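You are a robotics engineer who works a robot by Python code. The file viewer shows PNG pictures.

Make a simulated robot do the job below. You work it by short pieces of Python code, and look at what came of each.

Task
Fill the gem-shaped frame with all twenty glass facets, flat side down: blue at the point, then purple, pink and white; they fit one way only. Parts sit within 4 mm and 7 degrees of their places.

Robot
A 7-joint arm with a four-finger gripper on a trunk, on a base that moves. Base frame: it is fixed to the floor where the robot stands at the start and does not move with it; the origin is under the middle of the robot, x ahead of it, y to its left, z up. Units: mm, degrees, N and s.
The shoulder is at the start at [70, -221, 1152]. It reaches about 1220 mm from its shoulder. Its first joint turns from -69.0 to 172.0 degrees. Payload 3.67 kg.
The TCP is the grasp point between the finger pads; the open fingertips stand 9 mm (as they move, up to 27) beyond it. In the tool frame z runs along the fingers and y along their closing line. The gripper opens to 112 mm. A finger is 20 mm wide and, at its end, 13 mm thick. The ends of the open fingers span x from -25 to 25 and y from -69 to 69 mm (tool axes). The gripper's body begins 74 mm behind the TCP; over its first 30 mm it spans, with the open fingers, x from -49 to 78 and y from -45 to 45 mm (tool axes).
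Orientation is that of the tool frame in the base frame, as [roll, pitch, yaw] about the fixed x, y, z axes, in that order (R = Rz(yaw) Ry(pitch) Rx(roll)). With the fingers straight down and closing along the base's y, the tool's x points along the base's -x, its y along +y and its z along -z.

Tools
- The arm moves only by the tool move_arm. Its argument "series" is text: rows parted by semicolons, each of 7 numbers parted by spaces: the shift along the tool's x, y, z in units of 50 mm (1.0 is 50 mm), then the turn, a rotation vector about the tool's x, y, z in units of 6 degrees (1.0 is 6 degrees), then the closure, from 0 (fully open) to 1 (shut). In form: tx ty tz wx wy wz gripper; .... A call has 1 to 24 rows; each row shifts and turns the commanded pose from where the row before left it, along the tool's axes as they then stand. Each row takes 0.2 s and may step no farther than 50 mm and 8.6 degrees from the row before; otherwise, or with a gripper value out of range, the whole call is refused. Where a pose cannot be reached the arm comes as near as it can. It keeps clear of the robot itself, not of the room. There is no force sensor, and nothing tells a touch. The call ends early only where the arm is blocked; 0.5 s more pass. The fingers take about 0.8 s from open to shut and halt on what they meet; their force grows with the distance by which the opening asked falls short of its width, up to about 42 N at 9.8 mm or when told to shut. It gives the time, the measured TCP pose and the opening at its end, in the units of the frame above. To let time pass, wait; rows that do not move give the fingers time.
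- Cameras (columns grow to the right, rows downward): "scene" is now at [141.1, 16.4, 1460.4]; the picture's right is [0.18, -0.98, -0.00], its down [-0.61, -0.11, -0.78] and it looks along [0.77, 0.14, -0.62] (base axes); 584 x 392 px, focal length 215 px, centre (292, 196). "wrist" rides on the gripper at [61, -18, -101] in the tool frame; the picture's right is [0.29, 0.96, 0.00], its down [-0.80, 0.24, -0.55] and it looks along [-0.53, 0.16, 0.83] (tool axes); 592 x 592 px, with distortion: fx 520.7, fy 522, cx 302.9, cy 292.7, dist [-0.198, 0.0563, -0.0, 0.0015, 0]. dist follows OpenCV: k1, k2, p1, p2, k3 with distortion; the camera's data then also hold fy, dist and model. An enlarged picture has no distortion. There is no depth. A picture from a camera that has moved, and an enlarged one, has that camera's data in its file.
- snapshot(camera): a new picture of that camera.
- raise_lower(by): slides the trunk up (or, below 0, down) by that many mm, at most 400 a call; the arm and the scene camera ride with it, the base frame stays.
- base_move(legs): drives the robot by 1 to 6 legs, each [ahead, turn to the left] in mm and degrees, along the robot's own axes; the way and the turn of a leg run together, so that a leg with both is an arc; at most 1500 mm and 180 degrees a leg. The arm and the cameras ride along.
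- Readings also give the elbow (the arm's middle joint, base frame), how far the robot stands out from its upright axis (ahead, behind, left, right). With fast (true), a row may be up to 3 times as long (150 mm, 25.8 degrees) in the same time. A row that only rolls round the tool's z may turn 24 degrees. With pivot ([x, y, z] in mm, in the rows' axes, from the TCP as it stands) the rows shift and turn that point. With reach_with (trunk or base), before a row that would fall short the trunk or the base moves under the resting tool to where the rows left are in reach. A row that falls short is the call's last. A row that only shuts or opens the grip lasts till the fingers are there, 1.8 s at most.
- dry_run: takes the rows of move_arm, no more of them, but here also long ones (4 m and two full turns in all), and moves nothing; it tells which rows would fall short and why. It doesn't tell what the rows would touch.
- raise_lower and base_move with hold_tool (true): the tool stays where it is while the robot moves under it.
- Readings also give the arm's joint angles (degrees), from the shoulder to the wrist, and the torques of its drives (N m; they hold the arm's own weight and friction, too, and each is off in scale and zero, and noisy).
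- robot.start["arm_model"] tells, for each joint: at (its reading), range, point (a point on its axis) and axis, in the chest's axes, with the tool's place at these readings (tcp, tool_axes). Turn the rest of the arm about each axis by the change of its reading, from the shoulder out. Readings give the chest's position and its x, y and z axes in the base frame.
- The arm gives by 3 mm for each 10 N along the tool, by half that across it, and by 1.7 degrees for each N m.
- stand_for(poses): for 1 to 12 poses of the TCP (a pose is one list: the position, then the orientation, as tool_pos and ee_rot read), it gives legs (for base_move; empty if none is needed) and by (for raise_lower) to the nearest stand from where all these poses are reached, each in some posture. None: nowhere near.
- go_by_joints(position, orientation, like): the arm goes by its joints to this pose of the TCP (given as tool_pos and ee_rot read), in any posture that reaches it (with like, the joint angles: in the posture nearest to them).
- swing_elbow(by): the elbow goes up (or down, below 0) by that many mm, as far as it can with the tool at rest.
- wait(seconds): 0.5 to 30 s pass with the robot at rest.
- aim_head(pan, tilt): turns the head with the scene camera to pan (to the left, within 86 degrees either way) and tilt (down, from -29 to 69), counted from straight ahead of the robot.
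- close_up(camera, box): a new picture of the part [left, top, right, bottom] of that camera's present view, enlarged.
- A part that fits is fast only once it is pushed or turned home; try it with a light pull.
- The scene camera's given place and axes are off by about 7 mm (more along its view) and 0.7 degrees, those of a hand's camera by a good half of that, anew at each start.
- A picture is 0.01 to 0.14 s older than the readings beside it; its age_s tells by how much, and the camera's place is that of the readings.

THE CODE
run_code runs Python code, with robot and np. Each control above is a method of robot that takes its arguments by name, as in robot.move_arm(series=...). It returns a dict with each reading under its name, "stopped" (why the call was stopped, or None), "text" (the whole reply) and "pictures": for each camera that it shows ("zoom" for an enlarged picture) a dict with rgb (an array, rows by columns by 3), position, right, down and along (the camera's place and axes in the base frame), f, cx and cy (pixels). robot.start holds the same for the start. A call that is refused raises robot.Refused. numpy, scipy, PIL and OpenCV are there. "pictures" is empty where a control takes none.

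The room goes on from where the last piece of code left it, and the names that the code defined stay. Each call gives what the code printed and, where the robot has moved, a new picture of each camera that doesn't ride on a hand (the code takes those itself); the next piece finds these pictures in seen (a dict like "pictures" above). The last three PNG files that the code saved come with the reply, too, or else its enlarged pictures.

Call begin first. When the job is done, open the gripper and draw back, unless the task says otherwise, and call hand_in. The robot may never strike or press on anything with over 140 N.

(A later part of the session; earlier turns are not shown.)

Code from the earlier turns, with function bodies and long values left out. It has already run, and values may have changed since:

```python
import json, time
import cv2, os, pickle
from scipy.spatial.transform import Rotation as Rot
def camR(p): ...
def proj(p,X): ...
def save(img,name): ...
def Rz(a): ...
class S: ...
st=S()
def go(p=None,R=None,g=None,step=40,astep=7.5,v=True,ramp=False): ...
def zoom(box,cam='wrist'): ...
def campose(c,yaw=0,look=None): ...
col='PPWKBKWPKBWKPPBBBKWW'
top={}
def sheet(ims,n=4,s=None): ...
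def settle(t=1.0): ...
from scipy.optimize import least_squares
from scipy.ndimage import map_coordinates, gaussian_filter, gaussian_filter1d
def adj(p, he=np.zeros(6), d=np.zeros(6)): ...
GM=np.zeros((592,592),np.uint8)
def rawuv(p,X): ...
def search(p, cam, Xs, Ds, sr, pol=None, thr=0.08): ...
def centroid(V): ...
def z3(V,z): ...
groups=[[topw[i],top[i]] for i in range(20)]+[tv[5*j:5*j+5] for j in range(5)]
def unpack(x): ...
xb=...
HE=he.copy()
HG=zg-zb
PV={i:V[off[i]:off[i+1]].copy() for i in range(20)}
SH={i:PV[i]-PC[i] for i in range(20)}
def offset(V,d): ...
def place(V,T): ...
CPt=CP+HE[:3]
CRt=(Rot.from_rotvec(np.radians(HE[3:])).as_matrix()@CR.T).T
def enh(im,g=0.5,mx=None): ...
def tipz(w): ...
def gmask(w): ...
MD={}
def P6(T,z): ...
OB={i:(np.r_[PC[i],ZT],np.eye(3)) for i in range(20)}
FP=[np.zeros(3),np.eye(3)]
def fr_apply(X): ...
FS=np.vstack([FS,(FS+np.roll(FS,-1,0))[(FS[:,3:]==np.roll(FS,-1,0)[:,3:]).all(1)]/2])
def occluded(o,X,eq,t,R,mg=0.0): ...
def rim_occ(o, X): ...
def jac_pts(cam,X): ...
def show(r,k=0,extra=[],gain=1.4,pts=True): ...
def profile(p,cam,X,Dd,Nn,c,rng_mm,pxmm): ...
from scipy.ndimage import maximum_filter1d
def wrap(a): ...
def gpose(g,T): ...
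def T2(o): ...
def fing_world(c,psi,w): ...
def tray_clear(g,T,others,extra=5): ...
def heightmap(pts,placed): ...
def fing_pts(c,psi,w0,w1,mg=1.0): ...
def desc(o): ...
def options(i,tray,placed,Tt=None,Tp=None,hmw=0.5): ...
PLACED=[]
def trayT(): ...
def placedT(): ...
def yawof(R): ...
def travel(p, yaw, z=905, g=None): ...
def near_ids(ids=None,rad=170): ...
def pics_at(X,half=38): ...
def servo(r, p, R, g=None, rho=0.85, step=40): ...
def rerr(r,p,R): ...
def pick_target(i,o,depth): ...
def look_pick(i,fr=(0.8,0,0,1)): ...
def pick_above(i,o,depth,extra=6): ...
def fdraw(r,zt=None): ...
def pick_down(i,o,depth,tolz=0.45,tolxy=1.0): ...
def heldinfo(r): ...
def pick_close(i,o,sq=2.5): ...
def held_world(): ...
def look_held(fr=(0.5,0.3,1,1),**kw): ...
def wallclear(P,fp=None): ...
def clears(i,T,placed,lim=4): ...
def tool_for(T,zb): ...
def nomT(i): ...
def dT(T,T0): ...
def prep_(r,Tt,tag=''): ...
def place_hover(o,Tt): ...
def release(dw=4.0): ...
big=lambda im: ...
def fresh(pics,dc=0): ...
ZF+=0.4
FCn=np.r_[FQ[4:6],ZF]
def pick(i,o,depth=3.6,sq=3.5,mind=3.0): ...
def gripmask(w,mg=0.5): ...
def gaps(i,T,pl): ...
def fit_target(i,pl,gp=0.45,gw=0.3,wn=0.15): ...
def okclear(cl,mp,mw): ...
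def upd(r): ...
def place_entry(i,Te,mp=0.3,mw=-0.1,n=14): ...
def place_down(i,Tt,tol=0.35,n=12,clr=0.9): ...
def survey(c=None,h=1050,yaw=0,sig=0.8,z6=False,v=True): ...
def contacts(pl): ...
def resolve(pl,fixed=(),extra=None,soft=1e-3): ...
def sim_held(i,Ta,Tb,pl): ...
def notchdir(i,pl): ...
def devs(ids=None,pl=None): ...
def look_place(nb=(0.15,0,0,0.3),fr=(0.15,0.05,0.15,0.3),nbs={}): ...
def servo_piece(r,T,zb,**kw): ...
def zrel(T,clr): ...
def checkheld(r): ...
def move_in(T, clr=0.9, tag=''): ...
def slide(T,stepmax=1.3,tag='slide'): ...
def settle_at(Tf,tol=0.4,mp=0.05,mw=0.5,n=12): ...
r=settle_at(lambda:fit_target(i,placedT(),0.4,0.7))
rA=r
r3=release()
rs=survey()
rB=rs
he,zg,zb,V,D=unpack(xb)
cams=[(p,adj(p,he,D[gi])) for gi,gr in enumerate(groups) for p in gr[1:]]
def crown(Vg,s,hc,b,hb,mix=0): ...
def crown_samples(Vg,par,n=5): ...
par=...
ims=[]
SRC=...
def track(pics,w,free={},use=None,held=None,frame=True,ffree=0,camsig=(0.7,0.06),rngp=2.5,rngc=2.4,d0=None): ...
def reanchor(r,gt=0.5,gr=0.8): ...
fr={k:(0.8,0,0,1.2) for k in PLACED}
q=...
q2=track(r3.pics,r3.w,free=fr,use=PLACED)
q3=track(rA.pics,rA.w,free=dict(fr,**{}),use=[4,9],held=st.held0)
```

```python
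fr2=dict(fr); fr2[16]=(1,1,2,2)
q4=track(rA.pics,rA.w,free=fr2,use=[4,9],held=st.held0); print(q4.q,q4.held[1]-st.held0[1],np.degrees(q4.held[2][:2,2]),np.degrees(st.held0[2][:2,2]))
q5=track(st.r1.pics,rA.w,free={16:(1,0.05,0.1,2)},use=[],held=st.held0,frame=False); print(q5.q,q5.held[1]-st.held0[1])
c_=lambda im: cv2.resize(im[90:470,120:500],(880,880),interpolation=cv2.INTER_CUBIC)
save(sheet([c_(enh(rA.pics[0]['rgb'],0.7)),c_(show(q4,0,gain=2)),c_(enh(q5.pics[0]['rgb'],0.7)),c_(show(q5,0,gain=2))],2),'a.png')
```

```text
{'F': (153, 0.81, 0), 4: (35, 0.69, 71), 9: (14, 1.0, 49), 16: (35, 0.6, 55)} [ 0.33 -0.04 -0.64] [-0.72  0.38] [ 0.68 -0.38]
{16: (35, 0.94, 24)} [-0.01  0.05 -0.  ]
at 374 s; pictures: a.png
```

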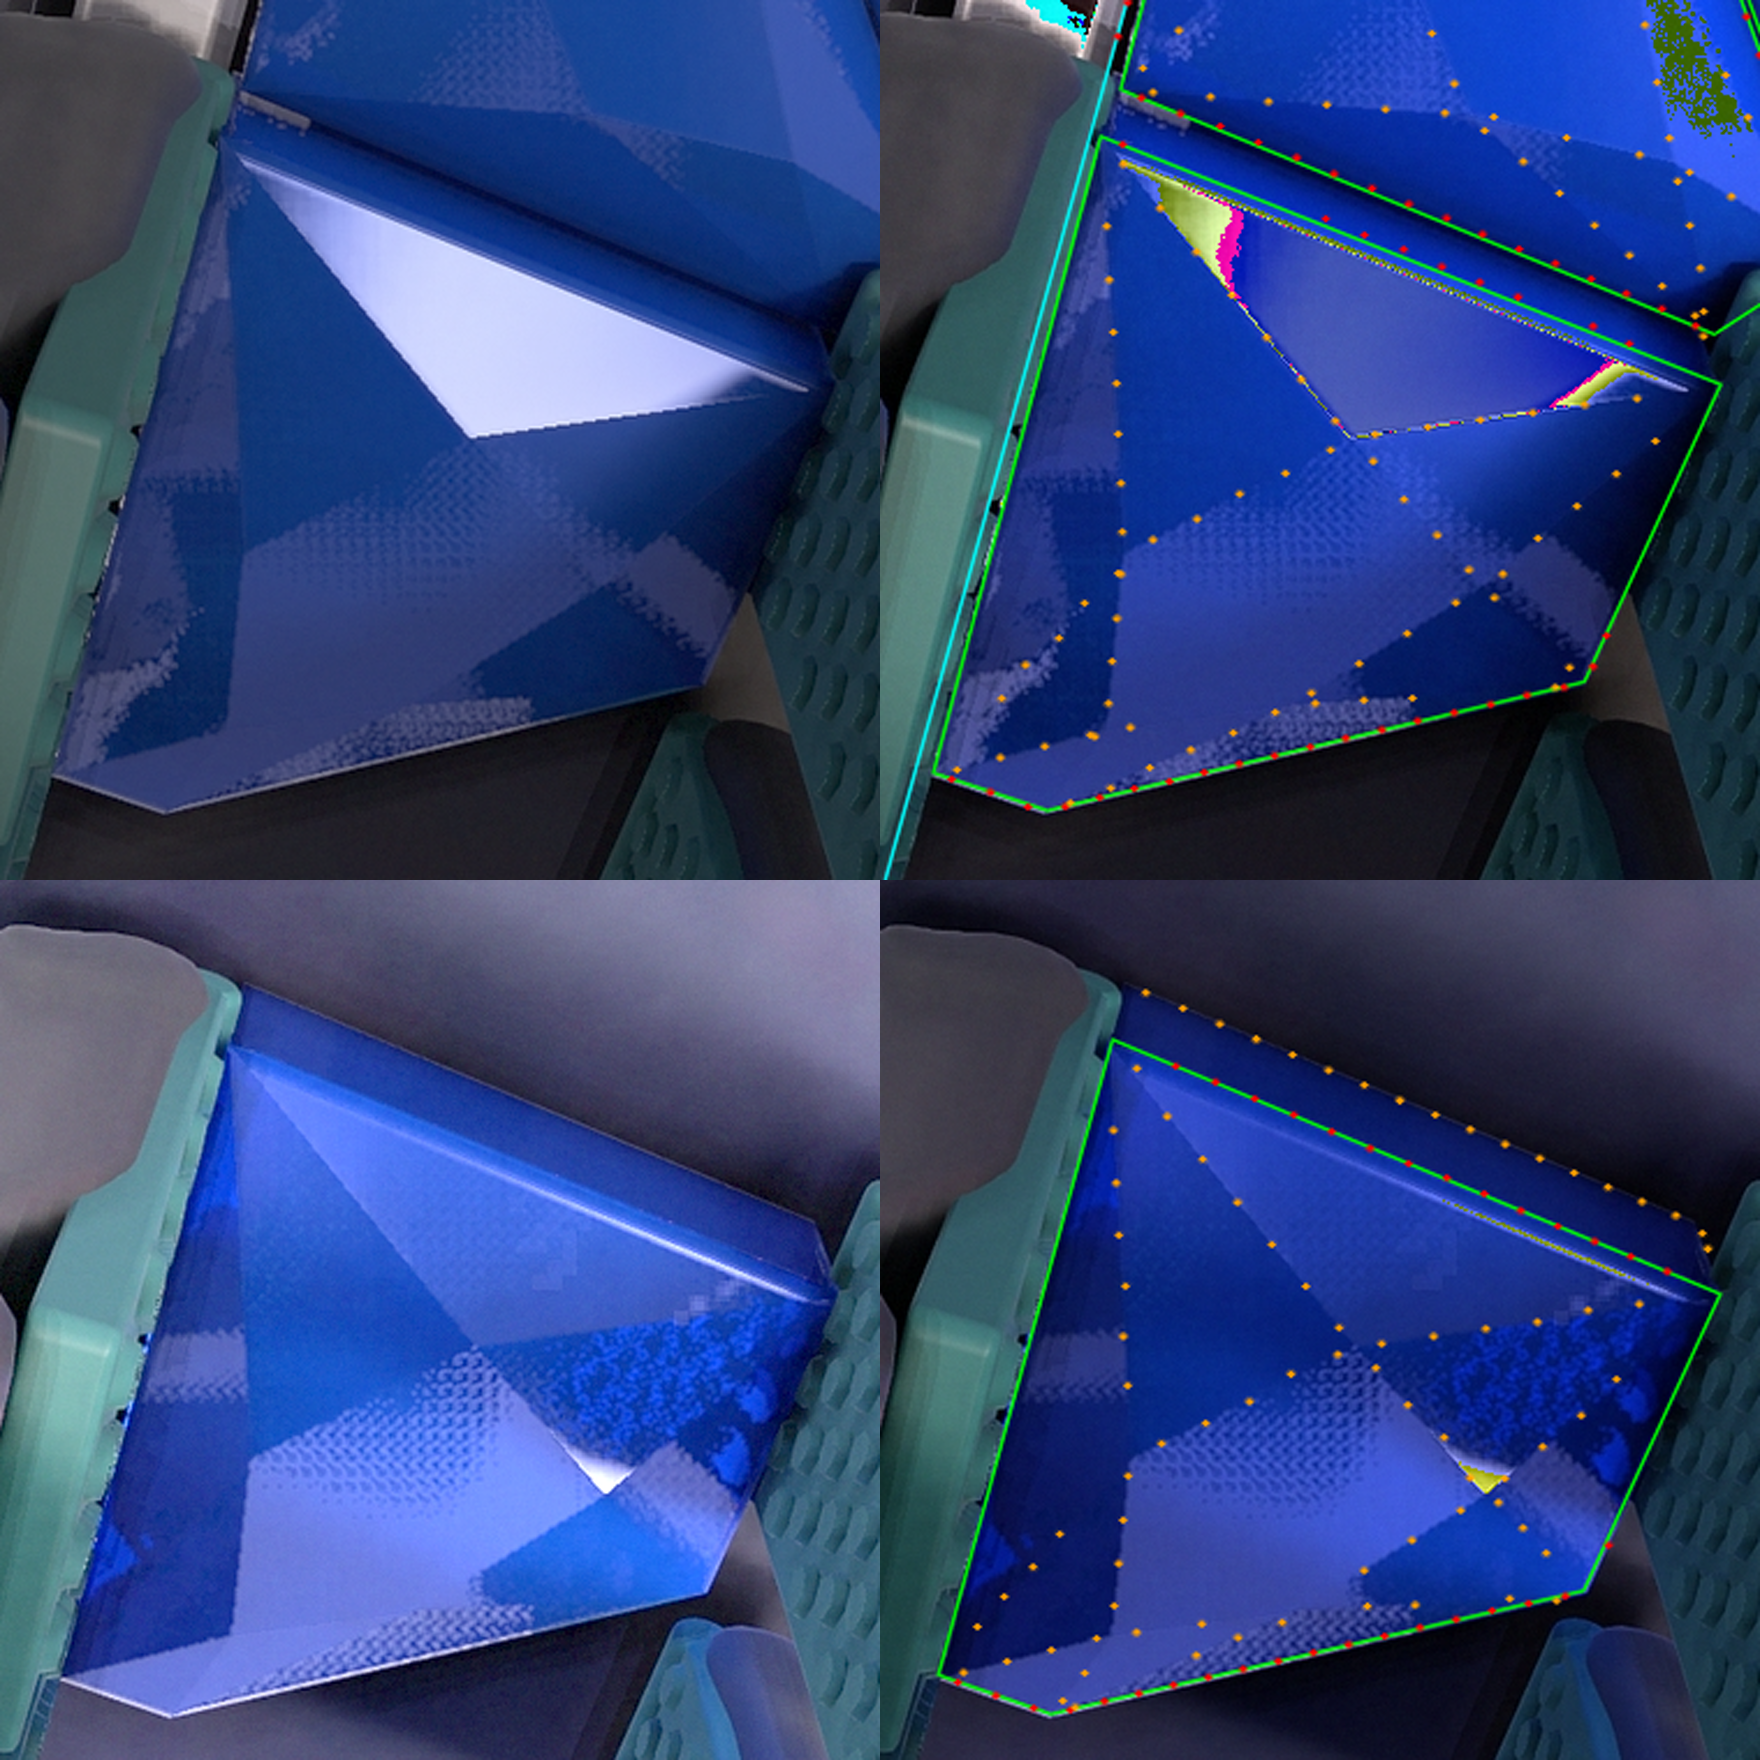

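```python
SRC=SRC.replace("((ty[ci]==1,1.0,col[i],1),","(((ty[ci]==1)&(f1[ci]<0),1.0,col[i],1),((ty[ci]==1)&(f1[ci]>=0),0.3,col[i],1),")
exec(SRC)
E_=np.array([l[2] for l in st.log]); P_=np.array([l[0] for l in st.log]); n0=len(E_)-75
for k in range(n0,len(E_)): print(k,P_[k],E_[k],st.log[k][3])
```

```text
148 [ 705.29 -501.73  843.71] [-2.91 -0.29 -0.61] [ 0.02 -0.23 -0.16]
149 [ 705.29 -501.73  880.  ] [-4.17 -1.64  1.5 ] [ 0.02 -0.23 -0.16]
150 [ 705.29 -501.73  905.  ] [-3.49 -2.96  0.4 ] [ 0.02 -0.23 -0.16]
151 [ 761.71 -492.13  940.3 ] [0.55 0.5  2.  ] [ 0.08  0.29 -0.1 ]
152 [ 761.71 -492.13  940.3 ] [-1.37 -0.92  1.2 ] [ 0.14  0.07 -0.02]
153 [ 686.71 -495.13  900.3 ] [-3.02 -2.33  2.2 ] [0.02 0.01 0.14]
154 [ 686.71 -495.13  905.  ] [-2.65 -1.61 -0.6 ] [ 0.02  0.01 -0.06]
155 [ 753.08 -378.23  905.  ] [-3.    0.26  1.8 ] [ 0.36 -0.01  0.06]
156 [ 819.44 -261.34  905.  ] [ 0.42 -2.6   1.4 ] [ 0.01  0.1  -0.13]
157 [ 819.44 -261.34  862.36] [-2.78 -0.01 -1.06] [ 0.01  0.1  -0.03]
158 [ 820.64 -260.81  851.35] [-2.69 -0.81 -0.65] [ 0.12  0.11 -0.11]
159 [ 821.23 -260.66  842.92] [-1.51 -0.23  0.78] [ 0.2   0.17 -0.14]
160 [ 820.37 -260.71  840.1 ] [-1.78 -0.93  0.6 ] [ 0.09 -0.17 -0.14]
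161 [ 820.37 -260.71  840.1 ] [-1.44 -1.16  0.4 ] [-0.   -0.06 -0.24]
162 [ 820.37 -260.71  844.1 ] [-1.61  0.39  1.6 ] [-0.01 -0.16 -0.14]
163 [ 820.37 -260.71  858.1 ] [-1.73  0.34  0.3 ] [-0.   -0.06 -0.14]
164 [ 820.37 -260.71  905.  ] [-0.54 -1.61 -1.5 ] [-0.01 -0.16 -0.14]
165 [ 762.33 -365.37  905.  ] [-1.58 -2.95 -0.3 ] [ 0.28 -0.01  0.07]
166 [ 704.29 -470.02  905.  ] [ 0.34 -0.69  0.7 ] [ 0.3  -0.1   0.08]
167 [ 704.29 -470.02  875.93] [-0.31 -0.45  2.27] [ 0.2  -0.   -0.02]
168 [ 703.87 -469.59  861.16] [1.08 0.57 1.74] [ 0.09 -0.13 -0.18]
169 [ 703.83 -469.84  855.31] [-0.07 -0.66  0.99] [ 0.15  0.08 -0.  ]
170 [ 703.73 -469.83  850.36] [-1.25 -0.94  1.74] [ 0.   -0.04 -0.  ]
171 [ 703.29 -469.62  851.1 ] [-0.99 -1.08  1.5 ] [ 0.06 -0.13  0.18]
172 [ 703.07 -469.54  851.31] [-0.91 -1.53  0.59] [ 0.19  0.16 -0.14]
173 [ 703.51 -469.22  851.8 ] [-0.91 -1.8   0.1 ] [ 0.41  0.24 -0.07]
174 [ 703.51 -469.22  851.8 ] [-1.25 -0.71  1.  ] [ 0.31 -0.15 -0.07]
175 [ 703.51 -469.22  857.8 ] [ 0.02 -0.76 -0.3 ] [ 0.31 -0.15 -0.07]
176 [ 703.51 -469.22  880.  ] [-0.81 -0.13  0.4 ] [ 0.31 -0.15 -0.07]
177 [ 703.51 -469.22  905.  ] [-1.75 -1.48  1.4 ] [ 0.31 -0.15 -0.07]
178 [ 751.71 -492.13  930.3 ] [-1.55 -1.57  1.6 ] [0.27 0.23 0.2 ]
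179 [ 751.71 -492.13  930.3 ] [-0.89 -0.97 -0.8 ] [0.17 0.17 0.08]
180 [ 948.24 -326.96  905.  ] [-0.71 -1.74 -3.6 ] [0.21 0.29 0.14]
181 [ 948.24 -326.96  862.21] [-0.54  0.12 -0.81] [0.34 0.23 0.14]
182 [ 948.55 -325.59  851.34] [-1.15 -1.78 -0.94] [ 0.17  0.11 -0.05]
183 [ 948.73 -325.54  841.99] [-2.36 -0.58 -1.29] [ 0.14 -0.08 -0.23]
184 [ 948.65 -325.69  840.92] [-1.65 -0.45 -1.62] [0.22 0.06 0.02]
185 [ 949.03 -325.82  841.53] [-2.81 -0.99 -0.93] [0.38 0.3  0.2 ]
186 [ 949.19 -325.55  840.8 ] [-1.67 -0.37 -0.4 ] [ 0.45 -0.07 -0.03]
187 [ 949.27 -325.84  840.29] [-1.69 -0.2  -0.39] [-0.02  0.06  0.25]
188 [ 949.27 -325.84  840.29] [-1.58 -1.31  0.21] [0.1  0.01 0.15]
189 [ 949.27 -325.84  844.29] [-3.26 -0.68 -1.49] [0.1  0.01 0.15]
190 [ 949.27 -325.84  858.29] [-0.41 -2.18 -0.19] [0.1  0.01 0.15]
191 [ 949.27 -325.84  905.  ] [-0.17 -1.84 -1.8 ] [0.1  0.01 0.15]
192 [ 837.49 -420.42  905.  ] [-0.69 -1.37 -2.8 ] [-0.04 -0.2  -0.22]
193 [ 725.72 -515.    905.  ] [-0.81 -0.41 -0.6 ] [ 0.21 -0.07 -0.19]
194 [ 725.72 -523.01  905.  ] [-2.36 -1.64 -2.9 ] [ 0.35  0.22 -0.09]
195 [ 725.72 -523.01  875.58] [-1.53  0.29 -2.38] [ 0.21  0.22 -0.09]
196 [ 727.14 -522.61  863.08] [-1.12 -0.05 -1.98] [-0.05  0.22 -0.05]
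197 [ 726.39 -522.89  857.37] [-0.18 -0.16 -1.17] [ 0.19 -0.21 -0.24]
198 [ 726.45 -522.29  856.98] [-1.62 -0.14 -1.18] [ 0.08 -0.18  0.15]
199 [ 726.52 -522.46  849.86] [-1.84 -0.66  0.24] [ 0.16 -0.23  0.08]
200 [ 725.66 -521.68  850.42] [-0.78 -1.19 -0.82] [ 0.09 -0.32  0.12]
201 [ 724.9  -520.91  850.6 ] [ 0.16 -1.5  -0.6 ] [0.18 0.18 0.13]
202 [ 723.91 -520.19  851.16] [-1.92 -1.27  0.64] [ 0.05 -0.    0.23]
203 [ 723.13 -519.52  851.65] [-0.95 -1.71 -0.85] [ 0.01 -0.13  0.31]
204 [ 722.27 -519.1   851.74] [ 0.37 -1.23  0.16] [-0.04 -0.28  0.17]
205 [ 721.66 -518.59  850.86] [ 0.61 -2.13  0.74] [-0.11 -0.19 -0.16]
206 [ 721.52 -517.83  850.4 ] [-0.27 -3.04  0.8 ] [-0.27 -0.06  0.36]
207 [ 720.87 -517.64  850.5 ] [-0.23 -2.89  0.8 ] [-0.3  -0.13  0.58]
208 [ 721.45 -517.72  850.45] [-0.31 -3.74  0.35] [-0.13 -0.15  0.01]
209 [ 721.66 -517.9   850.78] [-0.77 -1.67  1.02] [-0.1  -0.13  0.22]
210 [ 722.86 -518.86  849.76] [-1.66 -1.02  1.54] [0.08 0.15 0.17]
211 [ 722.58 -519.17  849.58] [-1.38 -0.72  0.62] [ 0.23  0.17 -0.08]
212 [ 723.51 -519.64  849.63] [-0.93 -1.41  0.27] [ 0.14 -0.03  0.1 ]
213 [ 722.94 -519.2   849.63] [-0.4  -1.94  0.27] [ 0.17 -0.02  0.32]
214 [ 722.43 -518.82  849.65] [-1.05 -2.84  2.45] [ 0.26 -0.08 -0.05]
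215 [ 722.59 -518.37  848.63] [-0.61 -2.56  1.17] [ 0.03 -0.02 -0.14]
216 [ 723.18 -517.76  849.27] [-1.76 -2.1  -0.17] [ 0.09 -0.13  0.08]
217 [ 723.18 -517.76  849.27] [-2.77 -1.94  0.43] [ 0.09 -0.13  0.08]
218 [ 723.18 -517.76  855.27] [-0.47 -2.37  0.33] [ 0.09 -0.13  0.08]
219 [ 723.18 -517.76  880.  ] [-0.56 -0.63  0.2 ] [ 0.09 -0.13  0.08]
220 [ 723.18 -517.76  905.  ] [ 0.23 -1.35  0.4 ] [ 0.09 -0.13  0.08]
221 [ 751.71 -492.13  930.3 ] [-0.46 -1.24  0.9 ] [-0.12 -0.07  0.1 ]
222 [ 751.71 -492.13  930.3 ] [-1.39 -2.28 -1.1 ] [-0.07  0.25 -0.16]
at 374 s; pictures: none, as the robot has not moved
```

```python
EM=np.array([-1.1,-1.0,0.0])
def servo(r,p,R,g=None,rho=0.82,step=40):
    e=r.tp-st.p; e=EM+rho*(e-EM); dR=r.tR@st.R.T; dR=Rot.from_rotvec(0.7*Rot.from_matrix(dR).as_rotvec()).as_matrix()
    go(np.array(p)-e,dR.T@R,g=g,v=False,step=step); settle(0.6)
def look_pick(i,fr=(0.8,0,0,1)):
    r=track(pics_at(OB[i][0]+[0,0,8]),st.last['width'],free={i:fr},use=[k for k in near_ids() if k not in PLACED],frame=False); OB[i]=r.ob[i]; st.r=r; return r
def pick_close(i,o,sq=2.5):
    go(g=1-(o['w']-sq)/112,v=False); rr=settle(1.0)
    r=track(pics_at(OB[i][0]+[0,0,8]),rr['width'],free={i:(1.5,0.05,0.2,2)},use=[k for k in near_ids() if k not in PLACED],frame=False); t,R=r.ob[i]
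    st.held=(i,r.tR.T@(t-r.tp),r.tR.T@R); r.held=st.held; print('closed w',rr['width'],'of %.1f'%o['w'],heldinfo(r),'moved',t-OB[i][0]); st.r=r; return r
def pick(i,o,depth=3.6,sq=3.5,mind=3.0):
    pick_above(i,o,depth)
    for att in range(4):
        pick_down(i,o,depth); r1=pick_close(i,o,sq); d=tipz(r1.w)-(st.held[1][2]-HG)
        if mind<=d<=depth+0.8: break
        print('regrip'); OB[i]=P6(T2(r1.ob[i]),OB[i][0][2]); st.held=None; go(g=1-(o['w']+6)/112,v=False); settle(0.8); look_pick(i)
    else: raise RuntimeError('no grip')
    st.held0=st.held; st.r1=r1
    for dz in (4,14):
        go(st.p+[0,0,dz],v=False,step=dz/2); settle(0.6); r=look_held(fr=(0.5,0.05,0.2,1),frame=False,use=[k for k in near_ids() if k not in PLACED]); print('lift',heldinfo(r),st.last['width'])
        if r.q[i][1]<0.5 or st.last['width']<r1.w-0.5 or np.linalg.norm(r.held[1]-st.held[1])>0.6: raise RuntimeError('slipped')
    st.held=st.held0=r.held
    return r
def post(r):
    i=r.held[0]; r.T=T2(r.ob[i]); r.zb=r.ob[i][0][2]-ZF; r.pl={k:T2(r.ob[k]) for k in PLACED}; r.cl=clears(i,r.T,r.pl)
    r.tip=r.tp[2]-tipz(r.w)-ZF; r.hm=heightmap(fing_pts(r.tp[:2],yawof(r.tR),r.w,r.w+3.5,0.5),r.pl).max(); st.r=r; return r
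HF=(0.03,0.01,0.02,0.08)
def look_place(nb=(0.15,0,0,0.3),nbs={},pics=None,d0=None):
    i=st.held[0]; ids=[k for k in near_ids() if k in PLACED]; free={k:nb for k in ids}; free.update({k:v for k,v in nbs.items() if k in ids}); free[i]=HF
    r=track(pics or pics_at(held_world()),st.last['width'],free=free,use=ids,held=st.held,rngp=1.8,d0=d0,rngc=2.4 if d0 is None else 0)
    return post(r)
def slipcheck(r):
    i=st.held[0]; q=track(r.pics[:1],r.w,free={i:(0.7,0.05,0.3,1.5)},use=[],held=st.held,frame=False,rngc=0)
    return np.r_[(q.held[1]-st.held[1])[:2],np.degrees(Rot.from_matrix(q.held[2]@st.held[2].T).as_rotvec())[2]],q.q.get(i)
def checkheld(r):
    s_,q=slipcheck(r)
    if np.linalg.norm(s_[:2])>0.7 or abs(s_[2])>1.5 or abs(r.w-st.r1.w)>0.35: print('slip',s_,q,r.w); raise RuntimeError('piece moved in grip')
def servo_piece(r,T,zb,**kw): servo(r,*tool_for(T,zb),**kw)
def move_in(T,clr=0.9,tag=''):
    r0=st.r; i=st.held[0]; servo_piece(r0,T,zrel(T,clr)); r=look_place(); nbs={}
    if r.zb<10.6:
        pl0=placedT(); pl,pen=sim_held(i,r0.T if r0.zb<10.6 else r.T,r.T,pl0)
        for k in pl:
            m=np.linalg.norm(pl[k][:2]-pl0[k][:2])
            if m>0.1: OB[k]=P6(pl[k],ZF); nbs[k]=(min(0.25+0.5*m,0.8),0,0,min(0.4+m,1.2))
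            elif k in r.cl: nbs[k]=(0.3,0,0,0.5)
        if nbs: r=look_place(nbs=nbs,pics=r.pics,d0=r.d)
    upd(r); print(tag,'dev',dT(r.T,nomT(i)),'err',dT(r.T,T)[:2],'zb %.1f clr %.1f'%(r.zb,r.tip-r.hm),r.cl,'e',r.tp-st.p-EM,'yaw %.2f'%r.d[5],devs(nbs) if nbs else '')
    checkheld(r); return r
def upd(r):
    for k in PLACED:
        q=r.q.get(k,(0,0,0))
        if k in r.sd and q[0]*q[1]+q[2]>25: OB[k]=P6(T2(r.ob[k]),ZF)
def packpose(i,dirn=None,smax=2.0,T0=None):
    # furthest pose along the notch direction that the placed facets can yield to
    pl=placedT(); d=notchdir(i,pl) if dirn is None else np.array(dirn)/np.linalg.norm(dirn); Te=fit_target(i,pl,0.6,0.5); T0=nomT(i) if T0 is None else T0; best=None
    for s_ in np.arange(-1,smax+.01,0.2):
        T=T0+np.r_[d*s_,0]; p2,pen=sim_held(i,Te,T,pl)
        if pen>0.01 or wallclear(place(SH[i],T)).min()<0.2:
            if best is not None: break
        else: best=(T,s_,p2)
    return best
def release(dw=4.0):
    i=st.held[0]; r0=st.r; w=st.last['width']
    go(g=1-(w+dw)/112,v=False); settle(0.8)
    OB[i]=P6(r0.T,ZF); PLACED.append(i); st.held=None
    ids=[k for k in near_ids() if k in PLACED]; fr={k:(0.7 if k in r0.cl else 0.2,0,0,0.8) for k in ids}; fr[i]=(1.5,0.3,0.7,2)
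    r=track(pics_at(OB[i][0]+[0,0,10]),st.last['width'],free=fr,use=ids,rngp=3.5); st.r=r
    print('released: moved',dT(T2(r.ob[i]),r0.T),'z',round(r.ob[i][0][2]-ZF,2),'tilt',np.degrees(r.ob[i][1][:2,2]),r.q.get(i),'tool moved',r.tp-r0.tp)
    upd(r); return r
def survey(c=None,h=1050,yaw=0,sig=0.7,z6=False,v=True):
    c=np.array([755,-492]) if c is None else np.array(c)
    p,R=campose([c[0],c[1],h],yaw)
    if st.p[2]<870: go([st.p[0],st.p[1],st.p[2]+6],v=False,step=3); go([st.p[0],st.p[1],880],v=False,step=15)
    travel([p[0],max(p[1],-515),max(p[2],905)],-16+yaw); go(p,R,g=0,v=False); settle(0.8)
    pics=[zoom(b) for b in ([180,20,420,260],[50,170,290,410],[290,170,530,410],[180,170,420,410],[90,270,330,510],[270,270,510,510])]
    fr={k:(sig,0.5 if z6 else 0,1.5 if z6 else 0,sig*1.5) for k in PLACED}
    r=track(pics,112,free=fr,use=PLACED,rngp=3); r.full=zoom([50,20,550,520])
    if not z6:
        for k in PLACED: OB[k]=P6(T2(r.ob[k]),ZF)
    pl={k:T2(r.ob[k]) for k in PLACED}
    if v:
        for k in PLACED: print(k,col[k],'dev',dT(pl[k],nomT(k)),clears(k,pl[k],pl,2.5),r.q.get(k),('z %.2f tilt %s'%(r.ob[k][0][2]-ZF,np.degrees(r.ob[k][1][:2,2]))) if z6 else '')
        print('cam',r.d,'F',r.q.get('F'))
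    r.img=show(r,3,pts=False); st.r=r
    if not z6: reanchor(r)
    return r
def listopts(i,n=4,**kw):
    seen_=set(); out=[]
    for o in options(i,trayT(),placedT(),**kw):
        if (o['j'],o['flip']) not in seen_ and len(out)<n: seen_.add((o['j'],o['flip'])); print(len(out),desc(o)); out.append(o)
    return out
i=15; oo=listopts(i); o=oo[0]
Tp,s_,p2=packpose(i); print(s_,dT(Tp,nomT(i)),devs(pl=p2))
Te=fit_target(i,placedT(),1.1,0.8); print(dT(Te,nomT(i)))
r=pick(i,o); r=place_hover(o,Te); r=place_entry(i,Te,0.4,0.2); r=move_in(r.T,tag='down')
save(sheet([show(r,k) for k in range(4)],2),'a.png')
```

```text
0 j4 w33.8 t[-6.    0.45] q2.58 mg8.6 pad8.6 va122 span19 cl4.3 hm14.4 psi2 pick-123 v-491
1 j3 w33.2 t[-14.     1.94] q2.55 mg6.1 pad6.1 va122 span16 cl3.0 hm14.4 psi-29 pick-156 v-499
1.1999999999999993 [-1.12 -0.43  0.  ] {4: (-0.5, 0.1, 0.4), 9: (-0.2, 0.4, -0.0), 16: (0.3, -0.9, 0.2)}
[ 1.35 -0.98  0.54]
above [-0.99  0.83  9.41] [ 0.02 -0.33 -0.16] (39, 0.95, 39) 39.7
down 2 [ 0.34 -0.52 -0.2 ] [0.31 0.13 0.07]
closed w 33.8 of 33.8 held t[ 6.35  0.43 32.78] depth 3.84 tilt [-0.35 -0.2 ] q(26, 1.0, 47) moved [ 0.61 -0.38  0.  ]
lift held t[ 6.35  0.46 32.78] depth 3.84 tilt [-0.43 -0.2 ] q(26, 1.0, 46) 33.8
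lift held t[ 6.37  0.5  32.78] depth 3.83 tilt [-0.47 -0.18] q(26, 1.0, 54) 33.8
hover dT [-1.58 -2.64 -0.08] zb 30.85 tip-hm 23.43 {4: 0.06, 9: 0.09, 16: -2.13} q (26, 1.0, 50) (261, 0.93, 0) slip [-0.02  0.02 -0.  ] w 33.8 tq 35.1
low dT [-0.33  1.52 -0.08] zb 18.84 tip-hm 11.52 {4: 2.06, 9: 0.16, 16: 1.76} q (26, 1.0, 57) (227, 0.92, 0) slip [-0.02  0.01 -0.  ] w 33.8 tq 35.8
entry1 dT [ 0.47 -0.72 -0.07] zb 12.83 tip-hm 5.51 {4: 2.44, 9: 1.52, 16: 0.72} q (26, 1.0, 59) (220, 0.95, 0) slip [-0.02  0.01 -0.  ] w 33.8 tq 36.6
down dev [ 2.11 -2.33  0.46] err [ 0.29 -0.63] zb 8.1 clr 0.8 {4: 2.42, 9: 1.87, 16: 0.54} e [ 0.21 -2.14  0.4 ] yaw 0.01 {4: (-0.1, 0.3, 0.9), 9: (1.5, 0.3, 0.6), 16: (0.9, -0.9, 0.8)}
at 403 s; pictures: scene, a.png
```

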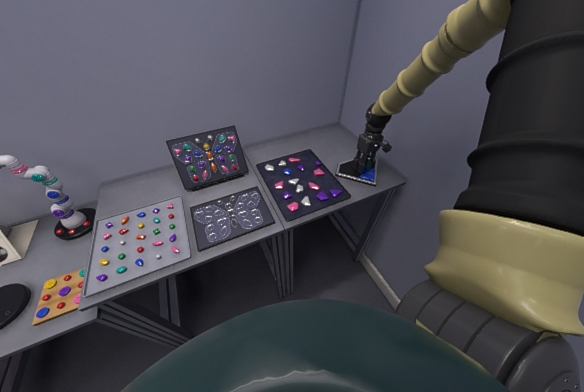

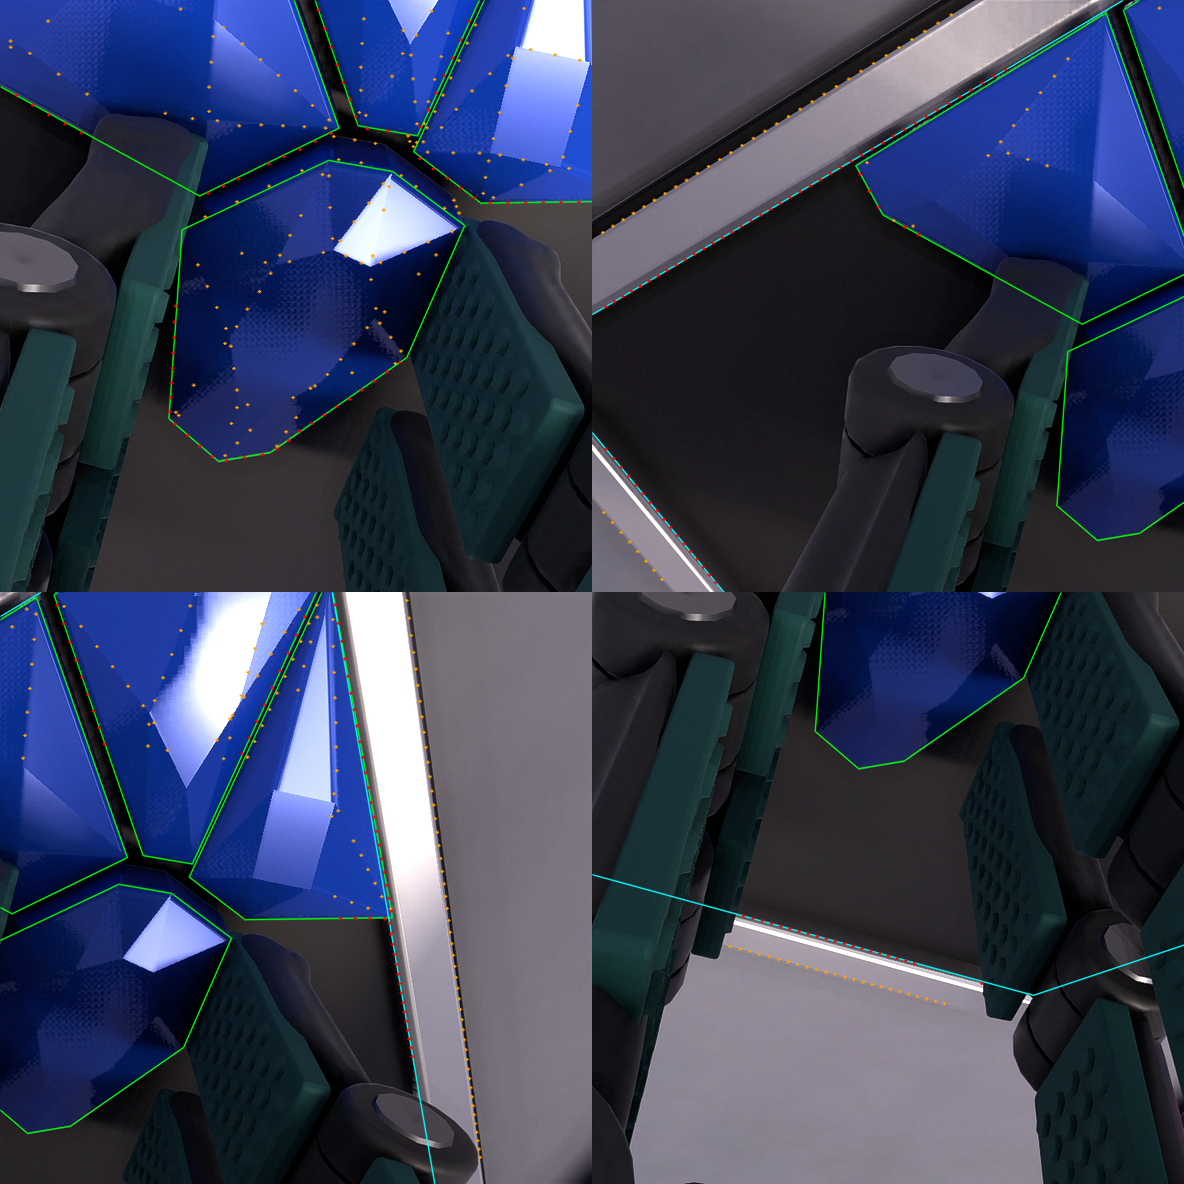

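```python
Tp=nomT(i)+[-1.0,0,0]
r=slide(Tp,1.6)
def settle_at(Tf,tol=0.45,mp=-0.05,mw=0.5,n=12):
    for k in range(n):
        Tt=Tf(); r=st.r; d=dT(r.T,Tt)
        if np.linalg.norm(d[:2])<tol+0.04*k and abs(d[2])<0.7 and okclear(r.cl,mp-0.02*k,(mw-0.02*k) if r.zb>4.2 else 0) and (0.3<r.tip-r.hm<1.8 or r.zb<1.5): return r
        move_in(Tt,tag='aim%d'%k)
    raise RuntimeError('no settle')
r=settle_at(lambda:Tp+[0.2,0,0],mp=-0.2)
r3=release(); rs=survey()
save(sheet([show(r3,0),rs.full['rgb'],rs.img,show(rs,0)],2),'a.png')
```

```text
slide dev [ 0.92 -2.09  0.46] err [ 0.09 -0.72] zb 8.3 clr 0.9 {4: 1.29, 9: 0.63, 16: 0.15} e [ 0.41 -2.35  0.33] yaw -0.03 {4: (-0.1, 0.3, 0.8), 9: (1.6, 0.4, 0.6), 16: (0.3, -0.7, 0.6)}
slide dev [-0.15 -0.7   0.46] err [0.01 0.22] zb 8.4 clr 1.1 {4: 0.2, 9: -0.09, 16: 0.28} e [ 0.39 -1.85  0.46] yaw 0.03 {4: (0.1, 0.5, 1.1), 9: (0.9, 0.6, 0.3), 16: (0.4, -0.6, 0.6)}
slide dev [-0.59 -0.84 -0.06] err [ 0.41 -0.84] zb 8.6 clr 1.3 {4: -0.09, 9: -0.15, 16: 0.06} e [ 0.49 -2.41  0.74] yaw 0.01 {4: (-0.0, 0.5, 1.0), 9: (0.7, 0.7, 0.2), 16: (0.2, -0.8, 0.3)}
aim0 dev [-0.35 -0.65 -0.09] err [ 0.45 -0.65] zb 8.1 clr 0.7 {4: 0.09, 9: 0.21, 16: 0.04} e [ 1.   -2.53  0.39] yaw -0.07 {4: (0.0, 0.6, 1.1), 9: (0.5, 0.7, 0.1), 16: (0.5, -0.5, 0.3)}
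aim1 dev [-0.51  0.26 -0.04] err [0.29 0.26] zb 8.3 clr 1.0 {4: 0.03, 9: -0.22, 16: 0.13} e [ 1.24 -1.95  0.38] yaw 0.00 {4: (0.1, 0.5, 1.1), 9: (0.5, 0.8, 0.1), 16: (0.4, 0.2, 0.2)}
released: moved [ 1.09  1.07 -2.5 ] z 0.16 tilt [0.2  0.25] (39, 0.97, 56) tool moved [-0.35 -0.53 -0.31]
4 B dev [-0.46  0.42  0.76] {9: 0.57, 16: 1.83, 15: 1.7, 'w0': 0.12, 'w4': -0.16} (40, 0.95, 65) 
9 B dev [0.2  0.61 0.11] {4: 0.57, 15: 0.52, 'w4': 0.05} (22, 1.0, 40) 
16 B dev [ 0.63 -0.17  0.72] {4: 1.83, 15: 1.29, 'w0': 0.54} (37, 1.0, 56) 
15 B dev [ 0.36  1.37 -2.45] {4: 1.7, 9: 0.52, 16: 1.29} (56, 0.93, 51) 
cam [-0.22  0.24  0.35 -0.02 -0.05  0.1 ] F (353, 0.88, 0)
frame shift [0.4  0.18] -0.37
at 416 s; pictures: scene, a.png
```

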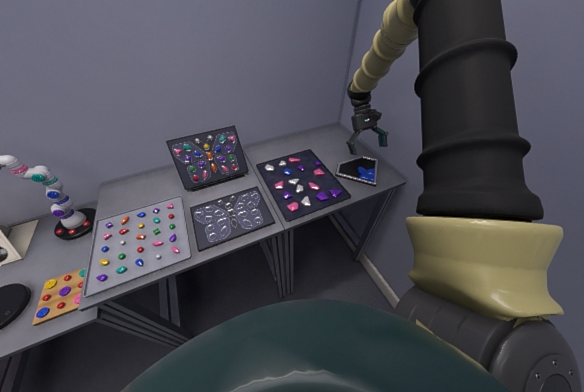

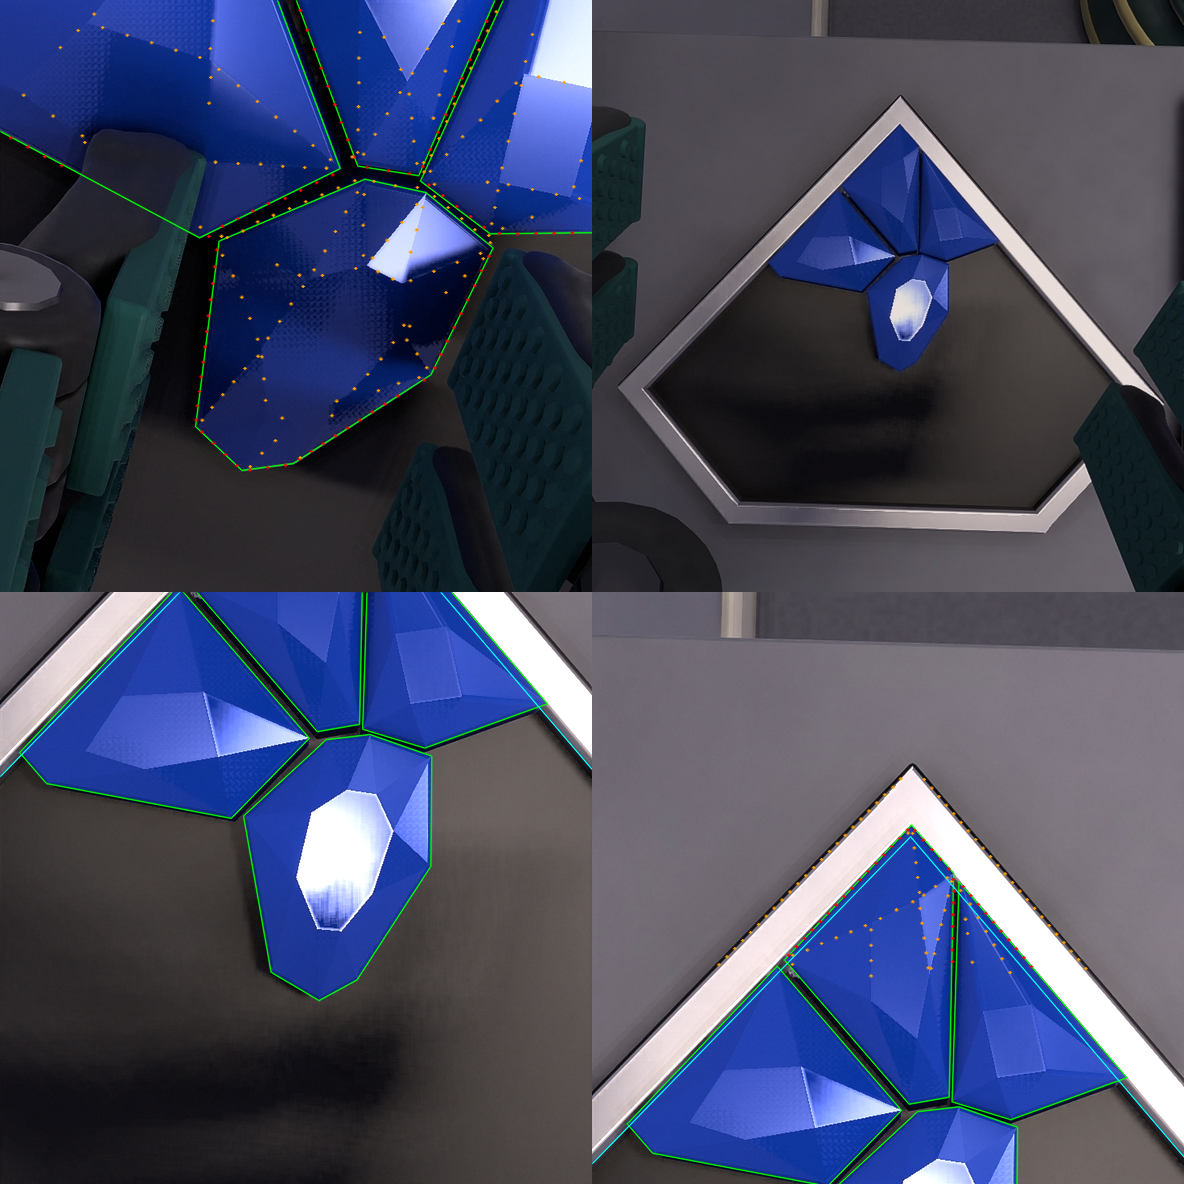

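```python
st.eh=[]
def servo(r,p,R,g=None,step=40):
    e=r.tp-st.p; st.eh=[(q,x) for q,x in st.eh if np.linalg.norm(q-st.p)<40][-4:]+[(st.p.copy(),e)]
    m=(np.sum([x for q,x in st.eh],0)+EM)/(len(st.eh)+1); e=0.7*e+0.3*m
    dR=r.tR@st.R.T; dR=Rot.from_rotvec(0.7*Rot.from_matrix(dR).as_rotvec()).as_matrix()
    go(np.array(p)-e,dR.T@R,g=g,v=False,step=step); settle(0.6)
def plan(i,dirn=None,gp=1.1,gw=0.8):
    oo=listopts(i); b=packpose(i,dirn)
    Te=fit_target(i,placedT(),gp,gw); print('entry',dT(Te,nomT(i)),clears(i,Te,placedT()))
    if b: print('pack',round(b[1],1),dT(b[0],nomT(i)),clears(i,b[0],b[2]),devs(pl=b[2]))
    return oo,Te,b
i=14; oo,Te,b=plan(i); o=oo[0]
r=pick(i,o); r=place_hover(o,Te); r=place_entry(i,Te,0.4,0.2); r=move_in(r.T,tag='down')
save(sheet([show(r,k) for k in range(4)],2),'a.png')
```

```text
0 j3 w34.2 t[ 6.   -1.37] q2.79 mg7.2 pad4.3 va120 span24 cl15.6 hm14.4 psi-138 pick-36 v-455
1 j1 w34.5 t[15.    1.09] q2.45 mg5.7 pad6.5 va110 span19 cl14.3 hm12.5 psi-117 pick-15 v-444
2 j4 w33.0 t[12.   -1.43] q2.55 mg6.8 pad7.1 va110 span19 cl7.7 hm14.4 psi-69 pick32 v-446
3 j2 w33.2 t[8.   1.94] q2.49 mg5.7 pad8.7 va107 span27 cl6.3 hm14.4 psi-48 pick54 v-453
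entry [ 1.92  1.77 -1.15] {9: 2.42, 15: 0.48, 'w4': 0.18}
pack 0.4 [-0.39 -0.1   0.  ] {9: -0.0, 15: -0.0, 'w4': 0.27} {4: (-0.4, 0.3, 1.0), 9: (0.1, 0.6, -0.1), 16: (0.6, -0.2, 0.7), 15: (0.4, 0.7, 0.1)}
above [-0.94  0.47 10.93] [ 0.22  0.11 -0.09] (26, 0.96, 34) 39.9
down 6 [-0.28  0.4   0.11] [-0.02 -0.04  0.28]
closed w 33.9 of 34.2 held t[-6.47 -0.89 33.4 ] depth 3.22 tilt [-0.03  0.08] q(22, 0.95, 27) moved [-0.1   0.41  0.  ]
lift held t[-6.41 -0.88 33.4 ] depth 3.22 tilt [-0.05  0.12] q(22, 1.0, 28) 33.9
lift held t[-6.54 -0.94 33.4 ] depth 3.21 tilt [-0.05  0.08] q(22, 0.77, 38) 33.9
hover dT [-0.92 -3.93  0.07] zb 31.81 tip-hm 25.01 {9: 0.24, 15: -3.43, 'w4': 2.55} q (22, 0.27, 43) (114, 0.79, 0) slip [-0.01 -0.01 -0.  ] w 33.9 tq 41.6
low dT [-0.38  0.53  0.08] zb 18.33 tip-hm 11.61 {9: 2.23, 15: 1.01, 'w4': -0.45} q (22, 0.55, 42) (93, 0.8, 0) slip [-0.01 -0.01 -0.  ] w 33.9 tq 41.5
entry fail dT [-0.37 -0.05  0.08] zb 12.54 tip-hm 5.77 {9: 2.08, 15: 0.45, 'w4': -0.01} q (22, 0.73, 43) (82, 0.85, 0) slip [-0. -0. -0.] w 33.9 tq 41.8
Traceback (most recent call last):
  File "code61", line 14, in <module>
    r=pick(i,o); r=place_hover(o,Te); r=place_entry(i,Te,0.4,0.2); r=move_in(r.T,tag='down')
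                                        ~~~~~~~~~~~^^^^^^^^^^^^^^
  File "code49", line 40, in place_entry
    else: prep_(r,Te,'entry fail'); raise RuntimeError('entry')
                                    ^^^^^^^^^^^^^^^^^^^^^^^^^^^
RuntimeError: entry
at 457 s; pictures: scene, 1312_zoom.png, 1313_zoom.png, 1314_zoom.png
```

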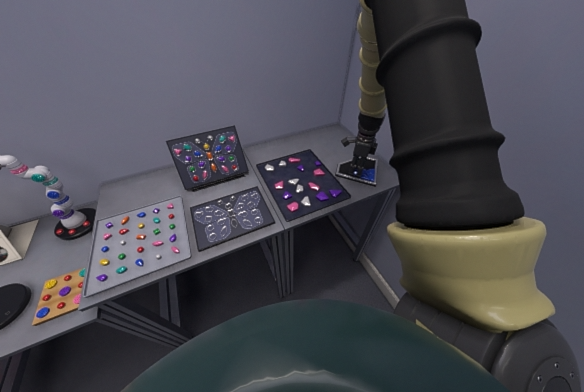

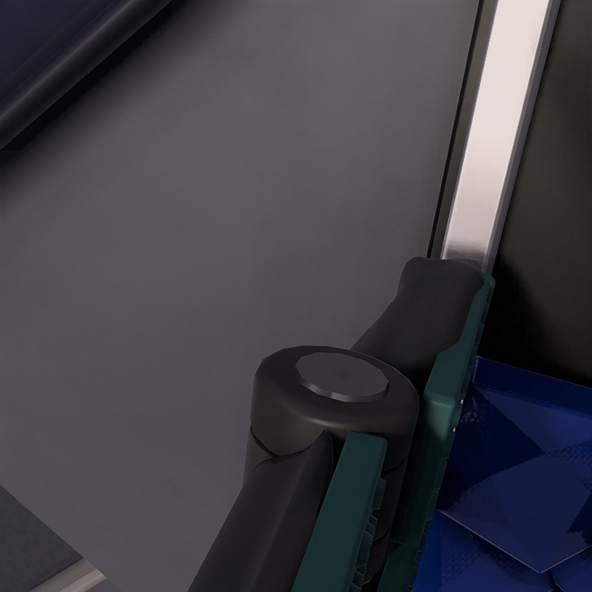

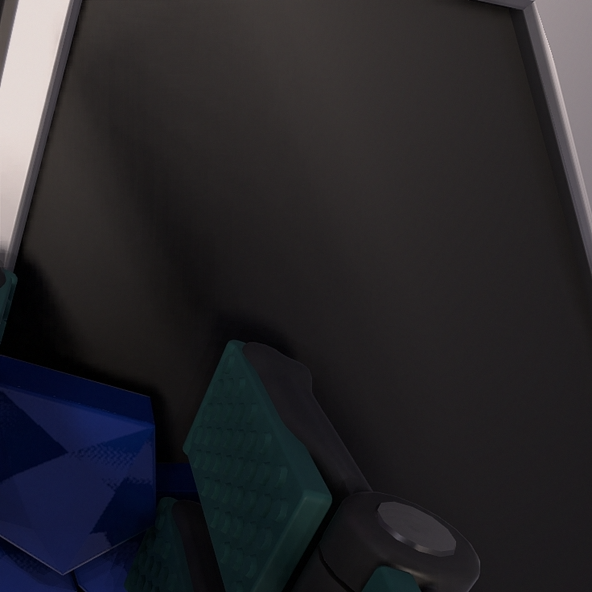

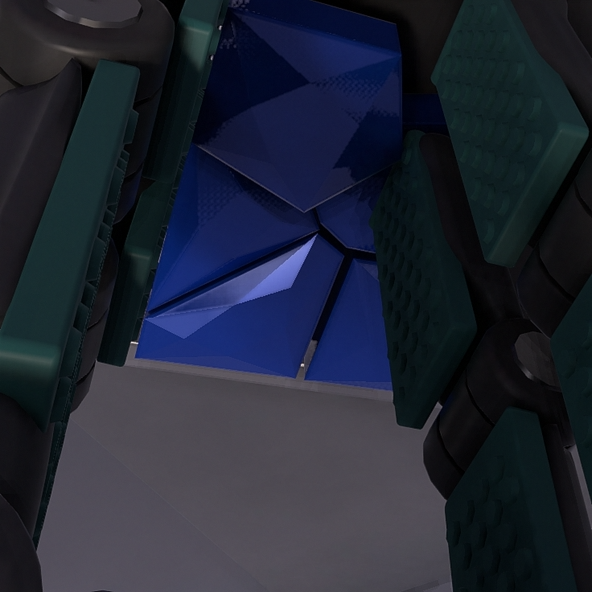

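```python
def entry_target(i,pl,gp=1.2,gw=0.3,wn=0.12,T0=None):
    T0=nomT(i) if T0 is None else T0
    def rs(x):
        T=T0+[x[0],x[1],np.radians(x[2])]; e=np.array([(g-gw)*0.6 if k=='w' else g-gp for k,g in gaps(i,T,pl)])
        return np.r_[np.minimum(e,0),wn*x[:2],wn*x[2]*0.6]
    x=least_squares(rs,np.zeros(3)).x; return T0+[x[0],x[1],np.radians(x[2])]
Te=entry_target(i,placedT(),1.2,0.0); print(dT(Te,nomT(i)),clears(i,Te,placedT()))
r=place_entry(i,Te,0.4,-1.0); r=move_in(r.T,tag='down')
Tp=nomT(i)+[-0.5,-0.5,0]
r=slide(Tp,1.6)
save(sheet([show(r,k) for k in range(4)],2),'a.png')
```

```text
[ 2.17  2.47 -0.85] {9: 2.97, 15: 1.13, 'w4': -0.13}
entry0 dT [ 0.25 -0.21 -0.22] zb 12.08 tip-hm 5.32 {9: 3.09, 15: 0.99, 'w4': 0.16} q (22, 0.86, 40) (86, 0.86, 0) slip [-0.01 -0.01 -0.  ] w 33.9 tq 42.1
down dev [ 2.39  2.76 -1.08] err [-0.04  0.51] zb 7.8 clr 1.0 {9: 3.24, 15: 1.57, 'w4': -0.25} e [ 0.57 -0.09  0.32] yaw -0.05 {4: (-0.6, 0.3, 1.0), 9: (0.2, 0.7, 0.0), 15: (0.4, 1.4, -2.5)}
slide dev [ 1.19  0.99 -0.5 ] err [-0.14 -0.58] zb 7.1 clr 0.3 {9: 1.58, 15: 0.25, 'w4': 0.4} e [ 0.36 -0.65 -0.28] yaw -0.10 {4: (-0.5, 0.2, 0.8), 9: (0.2, 0.6, 0.0), 15: (0.4, 1.2, -1.5)}
slide dev [-0.16 -0.56 -0.5 ] err [-0.15 -0.49] zb 7.2 clr 0.4 {9: 0.18, 15: -0.13, 'w4': 0.68} e [ 0.23 -1.12 -0.62] yaw 0.06 {9: (-0.1, 0.5, -0.0), 15: (0.4, 0.1, -0.4)}
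slide dev [-0.04 -1.03 -0.02] err [ 0.46 -0.53] zb 7.2 clr 0.4 {9: 0.27, 15: -0.18, 'w4': 1.2} e [ 0.74 -1.48 -0.93] yaw -0.03 {9: (-0.2, 0.5, -0.0), 15: (0.4, -0.3, 0.1)}
at 463 s; pictures: scene, a.png
```

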